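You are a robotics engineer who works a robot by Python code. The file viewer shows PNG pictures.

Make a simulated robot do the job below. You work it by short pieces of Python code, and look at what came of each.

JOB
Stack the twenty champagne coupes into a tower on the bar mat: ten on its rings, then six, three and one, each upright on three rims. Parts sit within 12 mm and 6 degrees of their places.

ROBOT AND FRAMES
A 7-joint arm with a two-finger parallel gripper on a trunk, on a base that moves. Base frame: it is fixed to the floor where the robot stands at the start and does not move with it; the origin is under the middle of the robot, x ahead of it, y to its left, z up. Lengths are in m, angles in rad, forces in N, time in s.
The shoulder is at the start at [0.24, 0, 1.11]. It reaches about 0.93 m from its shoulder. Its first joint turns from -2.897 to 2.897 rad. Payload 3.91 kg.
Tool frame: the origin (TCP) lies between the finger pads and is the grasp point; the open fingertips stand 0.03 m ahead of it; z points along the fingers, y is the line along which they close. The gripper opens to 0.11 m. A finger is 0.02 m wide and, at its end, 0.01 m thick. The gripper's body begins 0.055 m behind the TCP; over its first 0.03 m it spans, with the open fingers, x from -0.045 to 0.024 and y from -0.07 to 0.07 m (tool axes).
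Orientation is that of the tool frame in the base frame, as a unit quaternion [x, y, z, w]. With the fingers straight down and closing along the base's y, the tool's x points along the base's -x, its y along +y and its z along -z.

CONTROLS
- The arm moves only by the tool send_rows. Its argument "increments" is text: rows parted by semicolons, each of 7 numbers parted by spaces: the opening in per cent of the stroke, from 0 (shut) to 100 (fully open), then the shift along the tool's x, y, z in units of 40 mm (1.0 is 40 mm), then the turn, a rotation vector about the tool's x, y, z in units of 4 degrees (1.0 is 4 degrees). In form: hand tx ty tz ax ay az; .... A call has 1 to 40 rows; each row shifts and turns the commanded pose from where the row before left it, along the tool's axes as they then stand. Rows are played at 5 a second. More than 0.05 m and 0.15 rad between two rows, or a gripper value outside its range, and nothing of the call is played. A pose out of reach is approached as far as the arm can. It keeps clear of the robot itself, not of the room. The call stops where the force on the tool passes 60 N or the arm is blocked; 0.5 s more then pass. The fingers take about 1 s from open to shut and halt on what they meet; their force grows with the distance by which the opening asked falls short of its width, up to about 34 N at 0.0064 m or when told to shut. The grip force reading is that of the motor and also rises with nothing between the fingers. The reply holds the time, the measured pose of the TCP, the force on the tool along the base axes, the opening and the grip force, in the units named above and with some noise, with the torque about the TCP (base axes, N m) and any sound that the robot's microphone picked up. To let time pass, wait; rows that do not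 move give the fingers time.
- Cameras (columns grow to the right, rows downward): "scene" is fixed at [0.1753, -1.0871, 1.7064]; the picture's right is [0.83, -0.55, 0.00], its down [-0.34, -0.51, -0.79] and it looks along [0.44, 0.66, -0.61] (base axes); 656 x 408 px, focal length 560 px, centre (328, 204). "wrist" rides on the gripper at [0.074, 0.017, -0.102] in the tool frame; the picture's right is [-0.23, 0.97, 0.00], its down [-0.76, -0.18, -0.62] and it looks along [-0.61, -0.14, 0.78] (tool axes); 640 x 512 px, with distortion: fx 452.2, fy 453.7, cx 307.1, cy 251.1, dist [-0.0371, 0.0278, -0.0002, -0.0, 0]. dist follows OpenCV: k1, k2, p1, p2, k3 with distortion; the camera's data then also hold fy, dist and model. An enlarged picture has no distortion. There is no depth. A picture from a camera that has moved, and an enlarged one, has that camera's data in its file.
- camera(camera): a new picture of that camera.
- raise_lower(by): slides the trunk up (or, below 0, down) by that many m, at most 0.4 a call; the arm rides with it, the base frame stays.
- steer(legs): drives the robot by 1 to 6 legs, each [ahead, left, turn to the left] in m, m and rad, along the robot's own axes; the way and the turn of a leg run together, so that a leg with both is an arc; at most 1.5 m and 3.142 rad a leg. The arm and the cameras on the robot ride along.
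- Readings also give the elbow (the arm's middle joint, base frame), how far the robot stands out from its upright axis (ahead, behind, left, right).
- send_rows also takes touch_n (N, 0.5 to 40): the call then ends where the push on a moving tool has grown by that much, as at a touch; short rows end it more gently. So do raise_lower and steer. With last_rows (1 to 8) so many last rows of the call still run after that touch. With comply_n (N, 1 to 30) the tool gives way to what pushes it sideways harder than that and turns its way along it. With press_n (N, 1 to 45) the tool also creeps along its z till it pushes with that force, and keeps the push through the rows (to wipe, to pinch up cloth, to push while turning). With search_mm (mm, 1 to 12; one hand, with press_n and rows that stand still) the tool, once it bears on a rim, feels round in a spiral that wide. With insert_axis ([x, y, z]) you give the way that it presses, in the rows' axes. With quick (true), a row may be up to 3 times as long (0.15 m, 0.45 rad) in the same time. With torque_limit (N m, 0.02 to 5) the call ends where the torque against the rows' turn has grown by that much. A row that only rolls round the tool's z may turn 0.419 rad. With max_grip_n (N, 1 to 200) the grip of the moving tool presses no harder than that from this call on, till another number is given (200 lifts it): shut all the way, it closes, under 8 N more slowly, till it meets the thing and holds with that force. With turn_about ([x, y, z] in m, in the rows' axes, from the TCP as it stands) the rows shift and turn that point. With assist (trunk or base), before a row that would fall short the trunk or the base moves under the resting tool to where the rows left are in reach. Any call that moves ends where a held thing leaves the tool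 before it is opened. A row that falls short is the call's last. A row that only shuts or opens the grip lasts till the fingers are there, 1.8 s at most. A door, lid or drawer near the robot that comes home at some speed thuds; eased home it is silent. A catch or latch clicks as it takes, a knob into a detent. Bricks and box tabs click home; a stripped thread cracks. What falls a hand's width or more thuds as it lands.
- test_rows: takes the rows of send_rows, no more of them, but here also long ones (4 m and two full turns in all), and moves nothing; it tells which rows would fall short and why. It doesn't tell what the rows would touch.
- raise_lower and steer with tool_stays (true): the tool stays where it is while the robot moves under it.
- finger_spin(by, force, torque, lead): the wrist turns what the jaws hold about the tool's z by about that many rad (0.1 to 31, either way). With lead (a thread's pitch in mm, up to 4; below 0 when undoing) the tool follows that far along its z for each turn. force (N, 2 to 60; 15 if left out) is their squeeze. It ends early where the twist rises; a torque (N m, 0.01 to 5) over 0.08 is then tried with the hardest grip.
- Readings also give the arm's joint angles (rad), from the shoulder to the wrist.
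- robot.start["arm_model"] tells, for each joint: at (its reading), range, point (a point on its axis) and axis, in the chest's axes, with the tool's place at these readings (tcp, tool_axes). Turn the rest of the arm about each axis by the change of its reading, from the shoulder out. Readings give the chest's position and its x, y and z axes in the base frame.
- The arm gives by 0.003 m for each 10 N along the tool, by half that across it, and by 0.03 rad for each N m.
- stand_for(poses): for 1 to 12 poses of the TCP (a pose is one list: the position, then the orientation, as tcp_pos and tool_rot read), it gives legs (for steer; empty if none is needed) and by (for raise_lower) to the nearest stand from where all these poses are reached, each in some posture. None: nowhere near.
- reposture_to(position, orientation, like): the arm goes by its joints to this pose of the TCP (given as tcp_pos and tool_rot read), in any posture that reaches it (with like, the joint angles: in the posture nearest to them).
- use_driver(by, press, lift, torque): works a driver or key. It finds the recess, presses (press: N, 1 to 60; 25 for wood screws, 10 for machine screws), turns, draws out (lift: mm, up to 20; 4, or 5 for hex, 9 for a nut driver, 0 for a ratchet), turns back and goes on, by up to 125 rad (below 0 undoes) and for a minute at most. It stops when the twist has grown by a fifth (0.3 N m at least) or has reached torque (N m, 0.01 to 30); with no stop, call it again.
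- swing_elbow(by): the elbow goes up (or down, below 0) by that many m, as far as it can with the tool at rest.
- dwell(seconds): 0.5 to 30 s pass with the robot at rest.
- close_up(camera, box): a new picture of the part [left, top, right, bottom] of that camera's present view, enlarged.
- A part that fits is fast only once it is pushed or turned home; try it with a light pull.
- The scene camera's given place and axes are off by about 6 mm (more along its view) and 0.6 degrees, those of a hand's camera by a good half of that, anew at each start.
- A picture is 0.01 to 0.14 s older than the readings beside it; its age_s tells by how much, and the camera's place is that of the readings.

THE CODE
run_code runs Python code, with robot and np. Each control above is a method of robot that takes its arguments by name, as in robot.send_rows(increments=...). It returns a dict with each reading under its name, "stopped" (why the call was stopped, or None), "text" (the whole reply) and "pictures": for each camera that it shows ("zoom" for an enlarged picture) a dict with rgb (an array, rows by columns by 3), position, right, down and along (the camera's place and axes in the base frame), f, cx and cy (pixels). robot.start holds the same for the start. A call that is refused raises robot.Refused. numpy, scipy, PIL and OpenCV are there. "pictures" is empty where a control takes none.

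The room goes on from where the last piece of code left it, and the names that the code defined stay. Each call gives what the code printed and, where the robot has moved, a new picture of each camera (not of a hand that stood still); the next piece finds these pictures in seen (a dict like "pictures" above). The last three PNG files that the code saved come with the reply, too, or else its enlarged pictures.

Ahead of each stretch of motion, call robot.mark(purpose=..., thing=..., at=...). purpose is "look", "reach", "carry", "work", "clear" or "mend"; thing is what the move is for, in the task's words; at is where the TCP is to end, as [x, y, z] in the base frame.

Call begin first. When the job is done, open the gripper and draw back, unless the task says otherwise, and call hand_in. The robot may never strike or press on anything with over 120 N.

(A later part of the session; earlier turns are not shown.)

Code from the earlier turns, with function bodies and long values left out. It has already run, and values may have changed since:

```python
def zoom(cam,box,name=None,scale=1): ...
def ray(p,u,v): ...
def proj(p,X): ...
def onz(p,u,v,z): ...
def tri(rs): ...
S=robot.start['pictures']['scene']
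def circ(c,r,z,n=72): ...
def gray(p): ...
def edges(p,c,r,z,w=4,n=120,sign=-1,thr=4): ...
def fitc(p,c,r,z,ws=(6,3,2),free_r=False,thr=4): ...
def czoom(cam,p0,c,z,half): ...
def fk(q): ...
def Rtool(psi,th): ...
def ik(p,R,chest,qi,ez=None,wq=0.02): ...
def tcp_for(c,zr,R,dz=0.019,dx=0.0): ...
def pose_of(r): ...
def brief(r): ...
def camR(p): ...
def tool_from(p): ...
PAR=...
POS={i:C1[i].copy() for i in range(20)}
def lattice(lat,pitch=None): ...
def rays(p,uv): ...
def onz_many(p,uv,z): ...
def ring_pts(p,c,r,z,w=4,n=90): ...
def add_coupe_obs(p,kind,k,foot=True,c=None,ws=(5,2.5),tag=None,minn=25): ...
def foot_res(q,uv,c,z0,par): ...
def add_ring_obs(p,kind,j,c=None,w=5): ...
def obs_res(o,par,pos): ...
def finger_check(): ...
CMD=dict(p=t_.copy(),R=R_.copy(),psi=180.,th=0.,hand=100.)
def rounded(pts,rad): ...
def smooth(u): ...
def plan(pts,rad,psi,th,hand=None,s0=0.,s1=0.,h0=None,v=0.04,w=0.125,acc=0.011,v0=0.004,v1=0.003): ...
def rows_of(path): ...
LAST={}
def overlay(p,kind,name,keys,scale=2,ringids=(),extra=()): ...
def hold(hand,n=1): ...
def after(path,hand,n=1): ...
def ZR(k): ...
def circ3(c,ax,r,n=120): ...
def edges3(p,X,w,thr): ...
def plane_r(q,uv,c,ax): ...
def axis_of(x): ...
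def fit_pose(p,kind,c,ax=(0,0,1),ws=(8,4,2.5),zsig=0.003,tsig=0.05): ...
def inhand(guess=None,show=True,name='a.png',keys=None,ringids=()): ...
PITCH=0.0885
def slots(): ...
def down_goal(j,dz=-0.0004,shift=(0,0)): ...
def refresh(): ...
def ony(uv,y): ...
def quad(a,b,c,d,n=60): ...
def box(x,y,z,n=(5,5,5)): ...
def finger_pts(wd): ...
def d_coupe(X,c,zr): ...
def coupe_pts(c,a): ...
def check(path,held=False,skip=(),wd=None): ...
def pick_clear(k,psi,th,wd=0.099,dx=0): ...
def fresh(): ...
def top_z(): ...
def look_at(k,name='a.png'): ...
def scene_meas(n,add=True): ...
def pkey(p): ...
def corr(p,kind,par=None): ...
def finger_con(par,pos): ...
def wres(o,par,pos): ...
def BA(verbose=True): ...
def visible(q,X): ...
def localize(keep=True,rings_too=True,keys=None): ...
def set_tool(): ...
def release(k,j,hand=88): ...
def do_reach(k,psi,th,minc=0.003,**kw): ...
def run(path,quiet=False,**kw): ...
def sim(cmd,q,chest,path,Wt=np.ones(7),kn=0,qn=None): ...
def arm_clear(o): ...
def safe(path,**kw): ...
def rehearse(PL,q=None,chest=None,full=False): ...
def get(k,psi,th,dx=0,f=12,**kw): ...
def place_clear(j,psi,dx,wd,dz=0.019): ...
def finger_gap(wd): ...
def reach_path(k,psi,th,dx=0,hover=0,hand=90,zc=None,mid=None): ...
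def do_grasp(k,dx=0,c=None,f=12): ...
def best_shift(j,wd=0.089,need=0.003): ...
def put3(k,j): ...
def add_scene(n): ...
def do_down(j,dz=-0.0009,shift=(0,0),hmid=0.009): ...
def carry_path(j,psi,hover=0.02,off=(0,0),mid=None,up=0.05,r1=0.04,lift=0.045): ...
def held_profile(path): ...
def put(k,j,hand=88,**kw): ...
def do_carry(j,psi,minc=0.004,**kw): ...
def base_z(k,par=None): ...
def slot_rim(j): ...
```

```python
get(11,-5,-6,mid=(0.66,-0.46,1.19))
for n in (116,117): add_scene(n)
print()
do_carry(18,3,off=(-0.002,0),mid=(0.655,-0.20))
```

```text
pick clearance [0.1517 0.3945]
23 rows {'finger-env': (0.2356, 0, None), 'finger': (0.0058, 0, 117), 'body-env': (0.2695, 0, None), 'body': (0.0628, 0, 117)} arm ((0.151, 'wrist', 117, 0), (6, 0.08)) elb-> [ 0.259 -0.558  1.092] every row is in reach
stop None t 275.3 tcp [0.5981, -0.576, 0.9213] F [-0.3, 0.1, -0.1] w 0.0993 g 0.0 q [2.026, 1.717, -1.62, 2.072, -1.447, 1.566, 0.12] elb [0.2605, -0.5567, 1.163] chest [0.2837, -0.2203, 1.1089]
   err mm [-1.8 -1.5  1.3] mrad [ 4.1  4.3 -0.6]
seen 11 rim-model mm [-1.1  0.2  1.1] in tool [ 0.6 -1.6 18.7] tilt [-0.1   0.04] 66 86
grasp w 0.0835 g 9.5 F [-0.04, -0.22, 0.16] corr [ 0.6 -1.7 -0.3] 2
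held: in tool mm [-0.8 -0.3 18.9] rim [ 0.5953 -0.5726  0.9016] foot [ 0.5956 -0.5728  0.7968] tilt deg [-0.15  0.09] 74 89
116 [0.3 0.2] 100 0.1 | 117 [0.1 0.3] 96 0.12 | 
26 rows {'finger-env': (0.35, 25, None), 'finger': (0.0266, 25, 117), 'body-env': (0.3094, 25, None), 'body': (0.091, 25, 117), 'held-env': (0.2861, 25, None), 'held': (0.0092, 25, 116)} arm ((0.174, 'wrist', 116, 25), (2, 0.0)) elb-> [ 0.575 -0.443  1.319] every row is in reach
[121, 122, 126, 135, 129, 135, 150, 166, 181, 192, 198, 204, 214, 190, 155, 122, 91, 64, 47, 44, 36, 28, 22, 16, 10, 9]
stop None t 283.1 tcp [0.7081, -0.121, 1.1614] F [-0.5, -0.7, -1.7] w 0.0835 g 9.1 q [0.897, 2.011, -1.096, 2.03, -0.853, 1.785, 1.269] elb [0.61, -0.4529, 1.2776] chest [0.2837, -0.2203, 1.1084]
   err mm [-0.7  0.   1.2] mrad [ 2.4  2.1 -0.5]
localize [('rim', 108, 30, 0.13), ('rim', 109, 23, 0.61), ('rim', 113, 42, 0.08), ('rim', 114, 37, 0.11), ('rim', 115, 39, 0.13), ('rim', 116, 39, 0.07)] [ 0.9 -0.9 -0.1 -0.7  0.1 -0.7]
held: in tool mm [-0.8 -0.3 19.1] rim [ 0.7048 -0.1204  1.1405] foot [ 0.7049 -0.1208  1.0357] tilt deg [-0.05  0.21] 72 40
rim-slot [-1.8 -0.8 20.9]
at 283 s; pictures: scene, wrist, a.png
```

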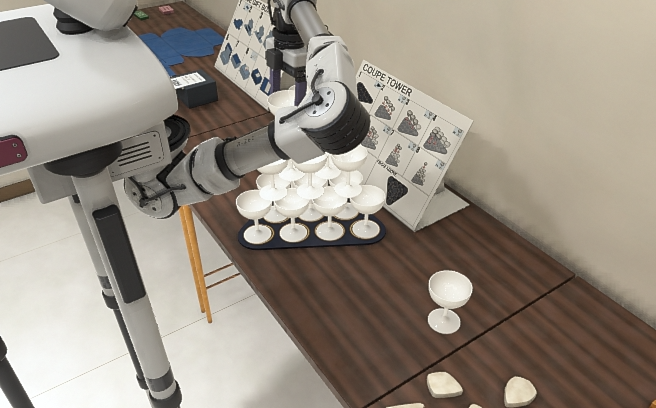

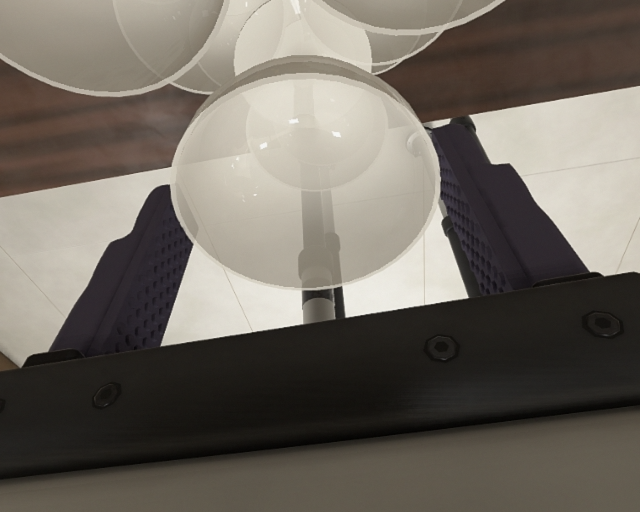

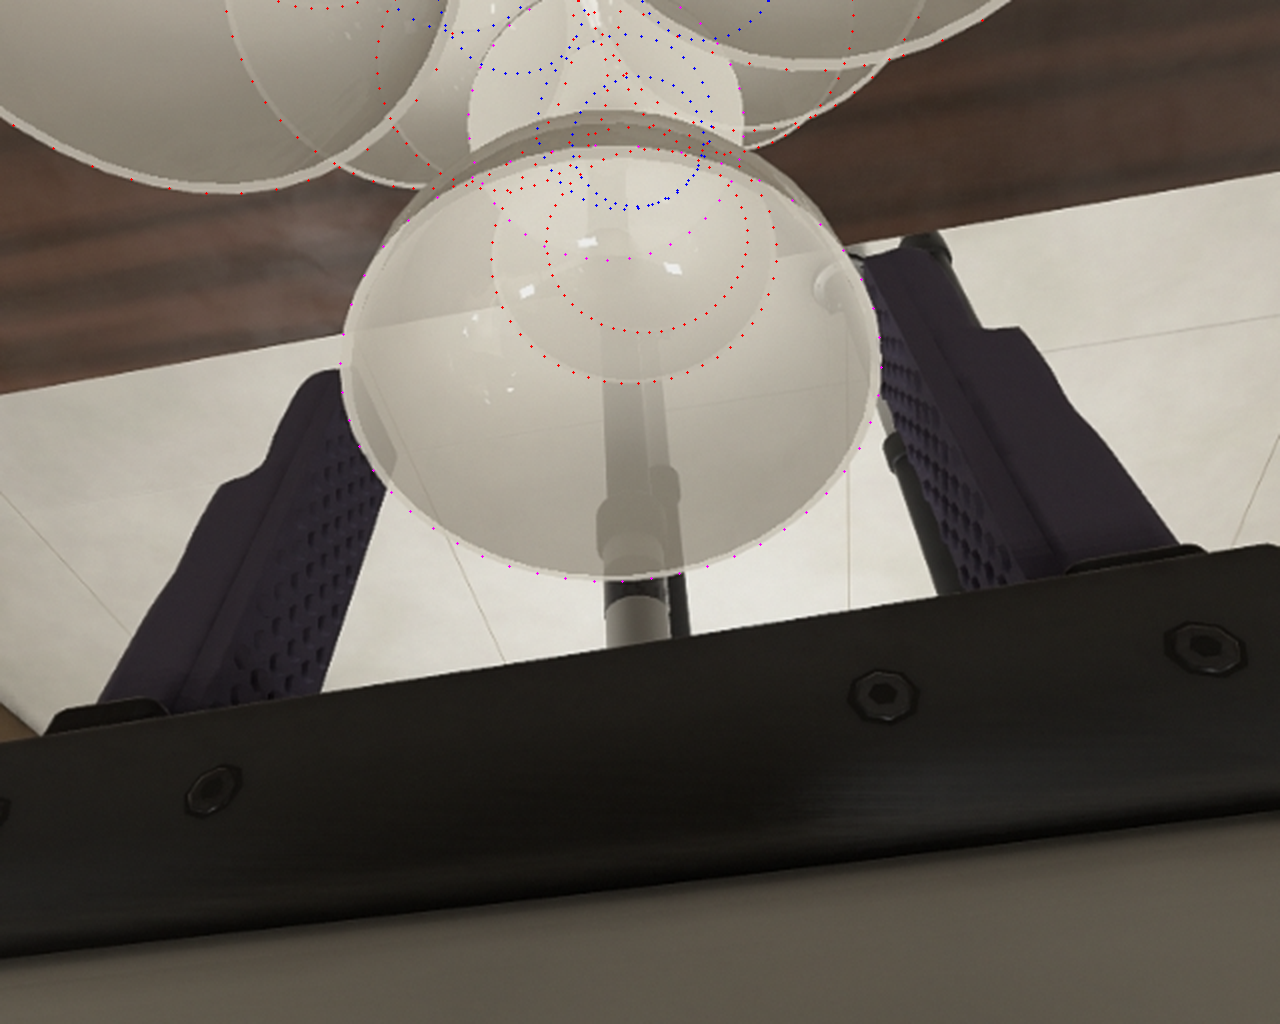

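```python
put(11,18,dz=-0.0009,shift=np.array([-0.0002,0.0]))
for ps,th,ps2 in ((-5,28,15),(-10,35,10)):
    path,g=reach_path(16,ps,th,mid=(0.74,-0.42,1.19));R=Rtool(ps2,th);top=slot_rim(19)-R[:,2]*0.019
    more=[dict(p=np.r_[g[:2],z],psi=ps,th=th,hand=90) for z in (1.0,1.1,1.2,1.27)]+[dict(p=np.r_[g[:2]*(1-f)+top[:2]*f,1.29],psi=ps+(ps2-ps)*f,th=th,hand=90) for f in (0.25,0.5,0.75,1)]+[dict(p=top,psi=ps2,th=th,hand=90)]
    o=sim(CMD,np.array(LAST['r']['joint angles']),np.array(LAST['r']['chest position']),path+more)
    print(ps,th,o[len(path)-1][0].round(2),o[-1][0].round(2),robot.test_rows(increments=rows_of(path+more))['text'])
```

```text
down by [  1.6   1.  -21.8]
F [-0.23, 0.24, 1.08] g 9.7
localize [('rim', 113, 36, 0.09), ('rim', 114, 39, 0.13), ('rim', 115, 42, 0.14), ('rim', 116, 39, 0.05), ('rim', 117, 29, 0.05)] [ 0.1 -0.8  0.5  0.6 -1.3 -0.3]
held: in tool mm [-0.8 -0.3 19.1] rim [ 0.7059 -0.1195  1.1194] foot [ 0.7057 -0.1196  1.0146] tilt deg [0.1  0.04] 73 29
rim-slot [-0.7  0.1 -0.1] gaps {116: 4.7, 117: 5.9}
localize [('rim', 113, 40, 0.05), ('rim', 114, 39, 0.09), ('rim', 115, 46, 0.11), ('rim', 116, 40, 0.06), ('rim', 117, 32, 0.05)] [ 0.2 -0.4 -0.4  0.3 -1.4  0.3]
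released w 0.0965 rim-slot mm [-0.5 -0.1 -0.1] tilt [ 0.15 -0.07] 61 33
-5 28 [ 1.75  1.13 -1.27  1.95 -1.98  1.5   0.14] [ 1.01  2.02 -0.83  2.09 -1.21  1.65  1.04] every row is in reach
-10 35 [ 1.81  1.07 -1.3   2.03 -2.08  1.41  0.23] [ 1.05  2.04 -0.81  2.18 -1.3   1.6   1.17] every row is in reach
at 286 s; pictures: scene, wrist, a.png
```

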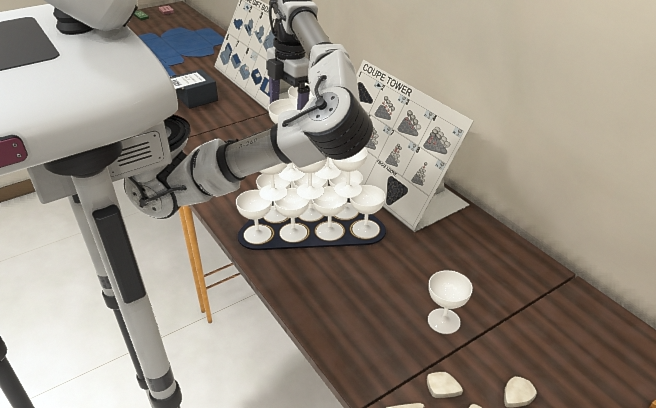

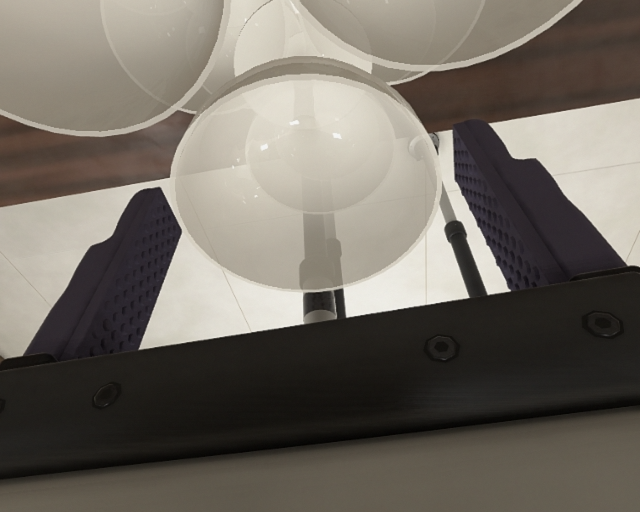

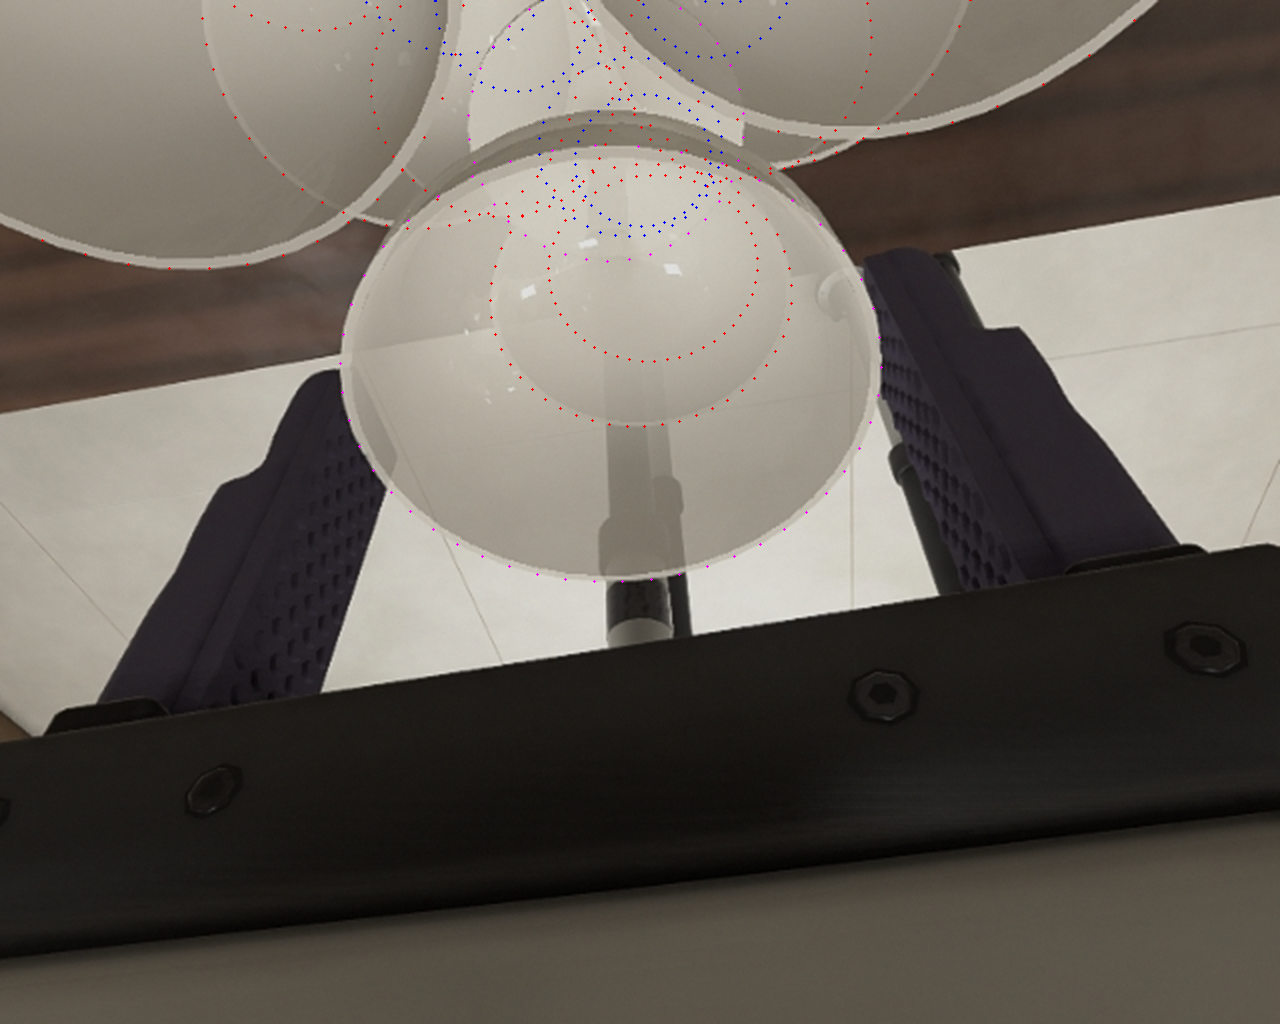

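```python
get(16,-5,28,mid=(0.74,-0.42,1.19))
for n in (116,117,118): add_scene(n)
print()
do_carry(19,15)
```

```text
pick clearance [0.2143 0.2493]
23 rows {'finger-env': (0.2491, 22, None), 'finger': (0.0056, 0, 118), 'body-env': (0.2798, 22, None), 'body': (0.0541, 22, 16)} arm ((0.137, 'fore', 'table', 22), (6, 0.02)) elb-> [ 0.36  -0.551  0.964] every row is in reach
stop None t 290.9 tcp [0.7913, -0.5717, 0.9184] F [-0.3, 0.5, 0.5] w 0.0994 g 0.1 q [1.799, 1.386, -1.468, 1.946, -1.81, 1.258, 0.218] elb [0.3373, -0.5731, 1.0466] chest [0.285, -0.2198, 1.1097]
   err mm [-0.4 -1.2  0.4] mrad [0.6 2.4 1.4]
seen 16 rim-model mm [ 0.5 -0.6  0.2] in tool [ 0.7 -0.6 19.1] tilt [-0.07  0.02] 110 67
grasp w 0.0833 g 10.4 F [0.06, 0.04, -0.02] corr [ 0.6 -0.6  0.1] 0
held: in tool mm [ 0.7 -0.3 19.1] rim [ 0.8    -0.5722  0.9021] foot [ 0.8002 -0.5721  0.7973] tilt deg [-0.13 -0.07] 110 73
116 [0.3 0.2] 101 0.09 | 117 [0.1 0.3] 99 0.11 | 118 [0.3 0.2] 117 0.1 | 
28 rows {'finger-env': (0.2564, 0, None), 'body-env': (0.2806, 0, None), 'held-env': (0.2567, 0, None), 'finger': (0.1107, 27, 117), 'body': (0.1693, 27, 118), 'held': (0.0466, 20, 117)} arm ((0.204, 'upper', 115, 0), (2, 0.0)) elb-> [ 0.53  -0.467  1.33 ] every row is in reach
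[238, 238, 240, 246, 246, 249, 256, 266, 280, 281, 280, 277, 267, 250, 223, 187, 151, 115, 82, 55, 47, 48, 48, 49, 44, 34, 25, 20]
stop None t 298.8 tcp [0.7492, -0.1228, 1.2637] F [0.1, -0.1, -1.1] w 0.0833 g 9.6 q [0.981, 2.026, -0.798, 2.039, -1.201, 1.712, 1.028] elb [0.5804, -0.4675, 1.2919] chest [0.2849, -0.2208, 1.1102]
   err mm [-0.7 -0.2  1.3] mrad [-1.6  6.9  2.8]
localize [('rim', 100, 63, 0.1), ('rim', 101, 35, 0.08), ('rim', 102, 31, 0.08), ('rim', 103, 82, 0.15), ('rim', 110, 59, 0.1), ('rim', 111, 28, 0.18), ('rim', 112, 65, 0.11), ('rim', 113, 28, 0.13), ('rim', 116, 54, 0.13), ('rim', 117, 24, 0.1), ('rim', 118, 45, 0.15)] [-0.5 -0.9 -0.4  1.  -0.4  0.4]
held: in tool mm [ 0.6 -0.3 19.1] rim [ 0.7563 -0.1202  1.2456] foot [ 0.757  -0.1198  1.1408] tilt deg [-0.35 -0.21] 79 4
rim-slot [-1.4 -1.  20.8]
at 299 s; pictures: scene, wrist, a.png
```

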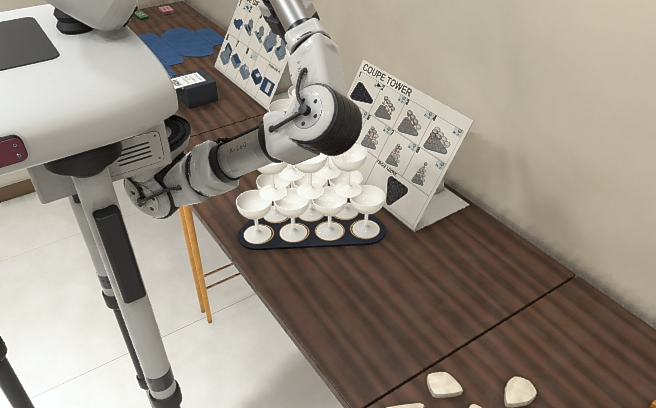

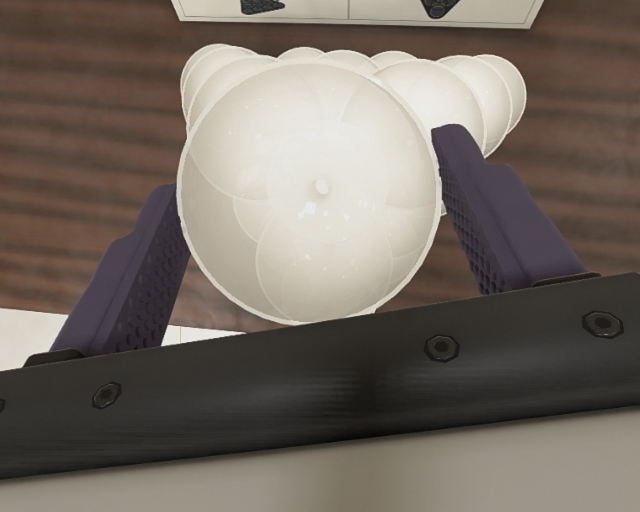

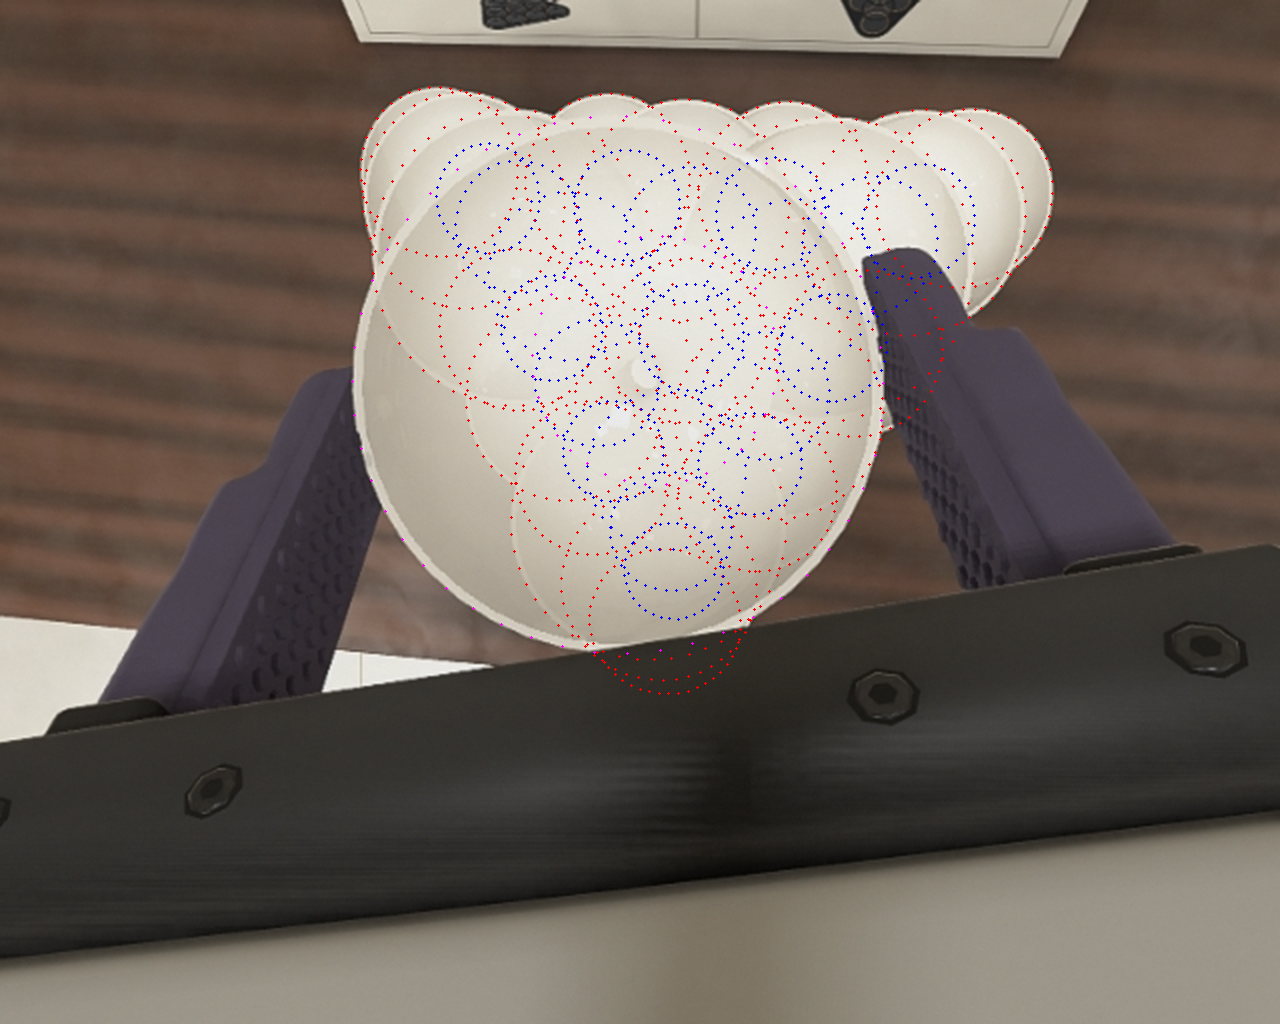

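```python
put(16,19,hand=100,dz=-0.0008)
p0=CMD['p'];z=CMD['R'][:,2];end=np.array([0.76,-0.50,1.07])
path=plan([p0-z*0.07,np.array([0.74,-0.42,1.28]),end],[(0.04,0.06),(0.15,0.12)],0,28,s0=0.06,s1=0.02,v=0.04,acc=0.008,v0=0.002)
c=safe(path);assert min(v[0] for v in c.values())>0.008
robot.mark(purpose="clear",thing="champagne coupe tower",at=[float(x) for x in end])
r=run(path)
L=lattice(PAR['lat']);P0=PITCH;PITCH=PAR['lat'][3];ideal=[s[0] for s in slots()];PITCH=P0
Sc=corr(S,'s')
for j in range(20):
    n=100+j;p=czoom('scene',Sc,POS[n],ZR(n)-0.03,36)
    c,_,E,e=fitc(corr(p,'s'),POS[n],PAR['Rr'],ZR(n),ws=(5,3,2))
    print(j,'moved',((c-POS[n])*1e3).round(1),'off place mm',round(np.linalg.norm(c-ideal[j])*1e3,1),len(E),round(e*1e3,2))
pz=zoom('scene',[170,25,450,260],'a.png',2)
pz=zoom('scene',[235,35,385,150],'b.png',2)
```

```text
down by [  1.1   0.8 -21.6]
F [0.15, -0.37, 0.0] g 9.9
localize [('rim', 100, 57, 0.12), ('rim', 101, 31, 0.09), ('rim', 102, 27, 0.13), ('rim', 103, 78, 0.15), ('rim', 110, 58, 0.09), ('rim', 111, 27, 0.18), ('rim', 112, 77, 0.15), ('rim', 113, 29, 0.11), ('rim', 114, 29, 0.08), ('rim', 116, 60, 0.13), ('rim', 117, 31, 0.1), ('rim', 118, 41, 0.1)] [-1.3 -0.8  0.3  1.4  0.   0.5]
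held: in tool mm [ 0.7 -0.3 19.1] rim [ 0.7575 -0.1197  1.225 ] foot [ 0.7579 -0.1194  1.1202] tilt deg [-0.21 -0.17] 71 4
rim-slot [-0.2 -0.4  0.1] gaps {}
localize [('rim', 100, 57, 0.11), ('rim', 101, 31, 0.09), ('rim', 102, 27, 0.12), ('rim', 103, 66, 0.13), ('rim', 106, 38, 0.1), ('rim', 110, 59, 0.1), ('rim', 111, 29, 0.18), ('rim', 112, 58, 0.2), ('rim', 113, 30, 0.1), ('rim', 114, 26, 0.07), ('rim', 116, 60, 0.12), ('rim', 117, 32, 0.11), ('rim', 118, 40, 0.13)] [-1.4 -0.8  0.2  1.4 -0.2  0.5]
released w 0.1102 rim-slot mm [-0.3 -0.2 -0. ] tilt [-0.36 -0.06] 68 5
22 rows {'finger-env': (0.2828, 21, None), 'finger': (0.0127, 1, 119), 'body-env': (0.3293, 21, None), 'body': (0.0545, 0, 119)} arm ((0.141, 'wrist', 119, 0), (6, 0.05)) elb-> [ 0.397 -0.57   1.017] every row is in reach
stop None t 306.7 tcp [0.7615, -0.5017, 1.07] F [-0.5, 0.2, -0.6] w 0.1102 g 0.1 q [1.754, 1.478, -1.114, 2.087, -1.571, 1.552, 0.307] elb [0.3508, -0.5782, 1.0911] chest [0.2858, -0.2196, 1.1112]
   err mm [ 0.4 -1.2  0.5] mrad [4.  4.2 6.9]
0 moved [-0.  -0.2] off place mm 3.1 26 0.06
1 moved [-0.6 -1. ] off place mm 1.2 11 0.09
2 moved [0.  0.3] off place mm 1.1 12 0.06
3 moved [-0.1  0. ] off place mm 2.2 50 0.08
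4 moved [-0.1 -0.3] off place mm 1.1 26 0.04
5 moved [-0.1  0.1] off place mm 1.3 32 0.07
6 moved [-0. -0.] off place mm 3.0 21 0.11
7 moved [0.1 0. ] off place mm 1.5 46 0.07
8 moved [0. 0.] off place mm 3.2 69 0.11
9 moved [ 0. -0.] off place mm 3.1 95 0.08
10 moved [1.  0.2] off place mm 4.0 17 0.21
11 moved [-0.3  0.2] off place mm 2.1 64 0.09
12 moved [-0.2  0.4] off place mm 2.4 35 0.09
13 moved [0.  0.1] off place mm 0.8 64 0.08
14 moved [-0.1  0.3] off place mm 1.2 69 0.1
15 moved [-0.1  0.1] off place mm 1.6 91 0.07
16 moved [0.3 0.2] off place mm 1.2 84 0.09
17 moved [0.  0.4] off place mm 1.3 76 0.1
18 moved [0.3 0.2] off place mm 1.0 91 0.1
19 moved [0.2 0.4] off place mm 0.2 80 0.08
at 307 s; pictures: scene, wrist, a.png, b.png
```

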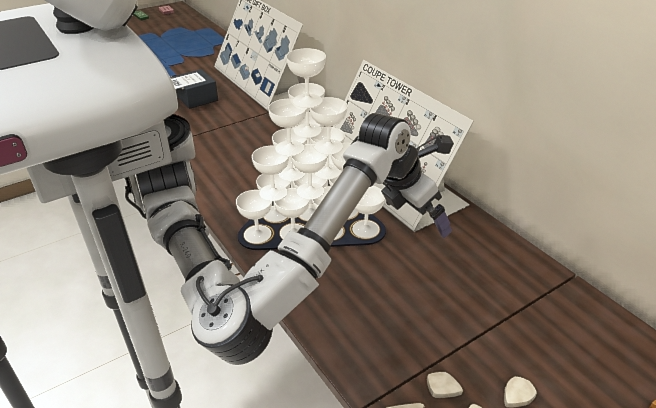

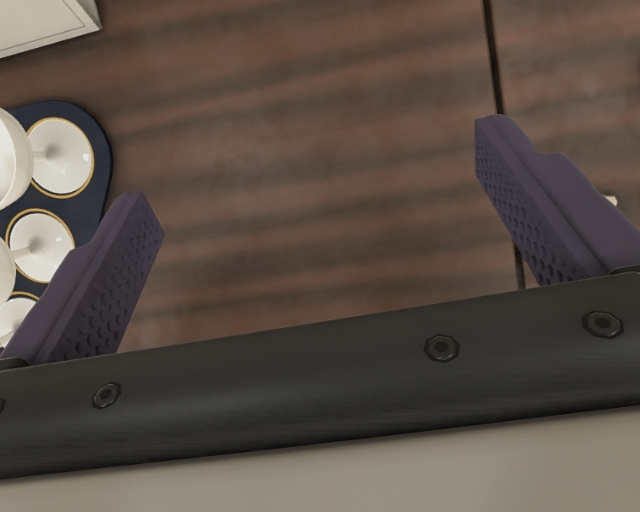

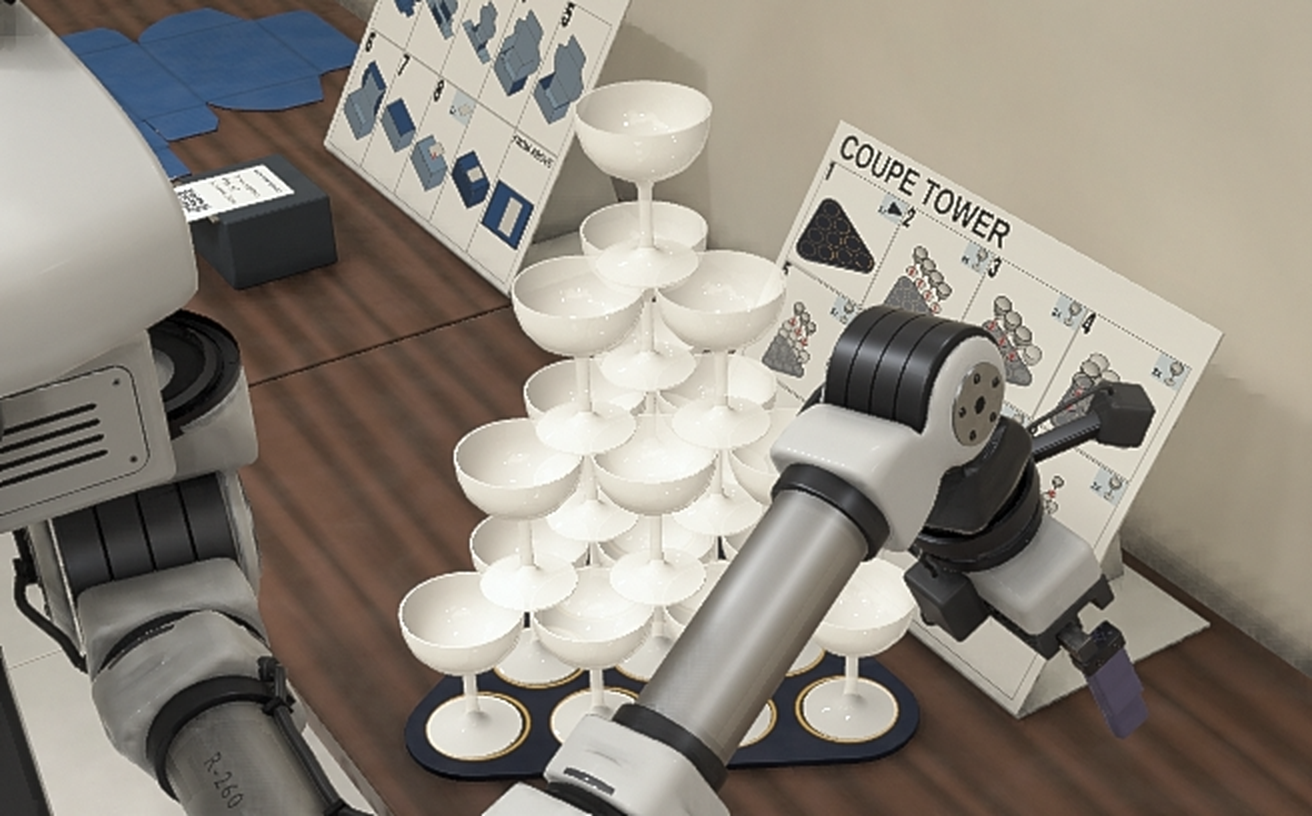

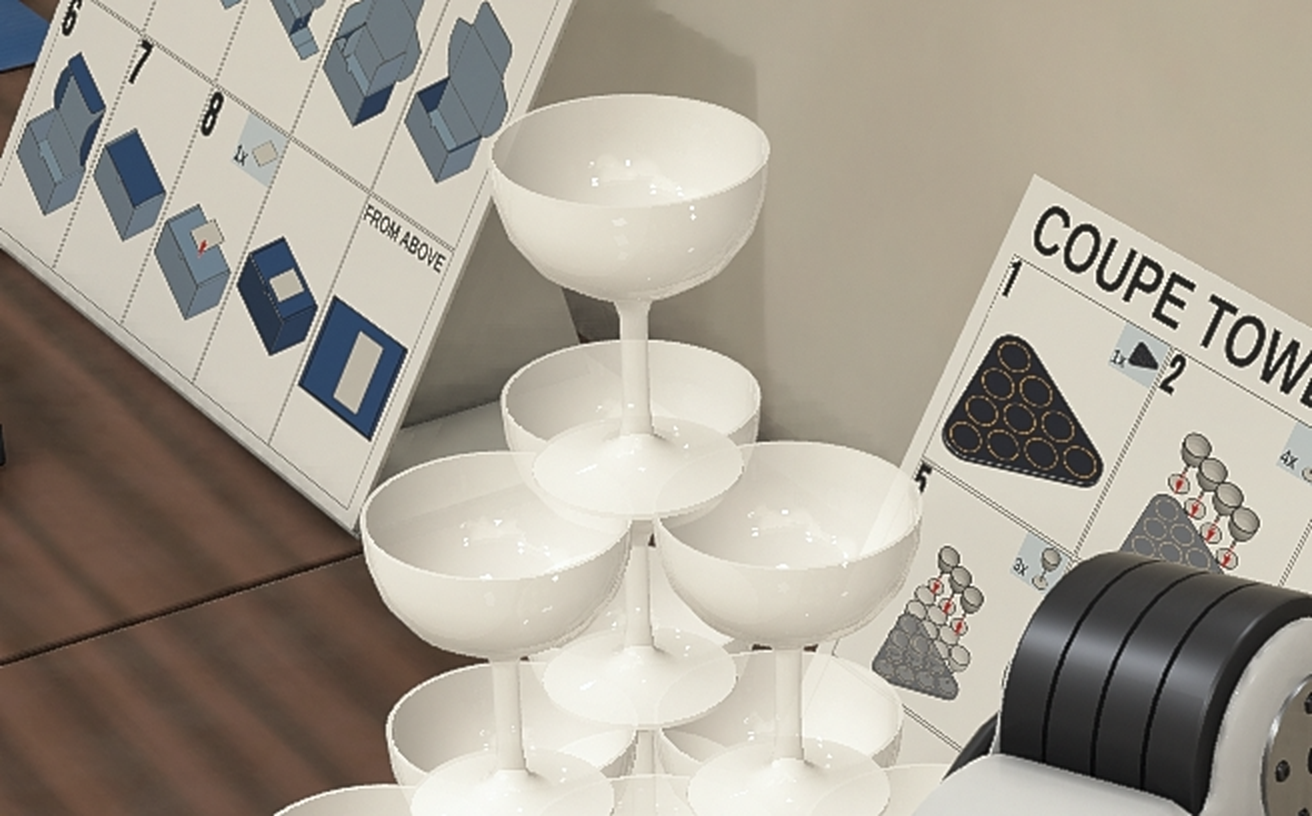

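Request:
hand_in()

```text
Handed in.
```

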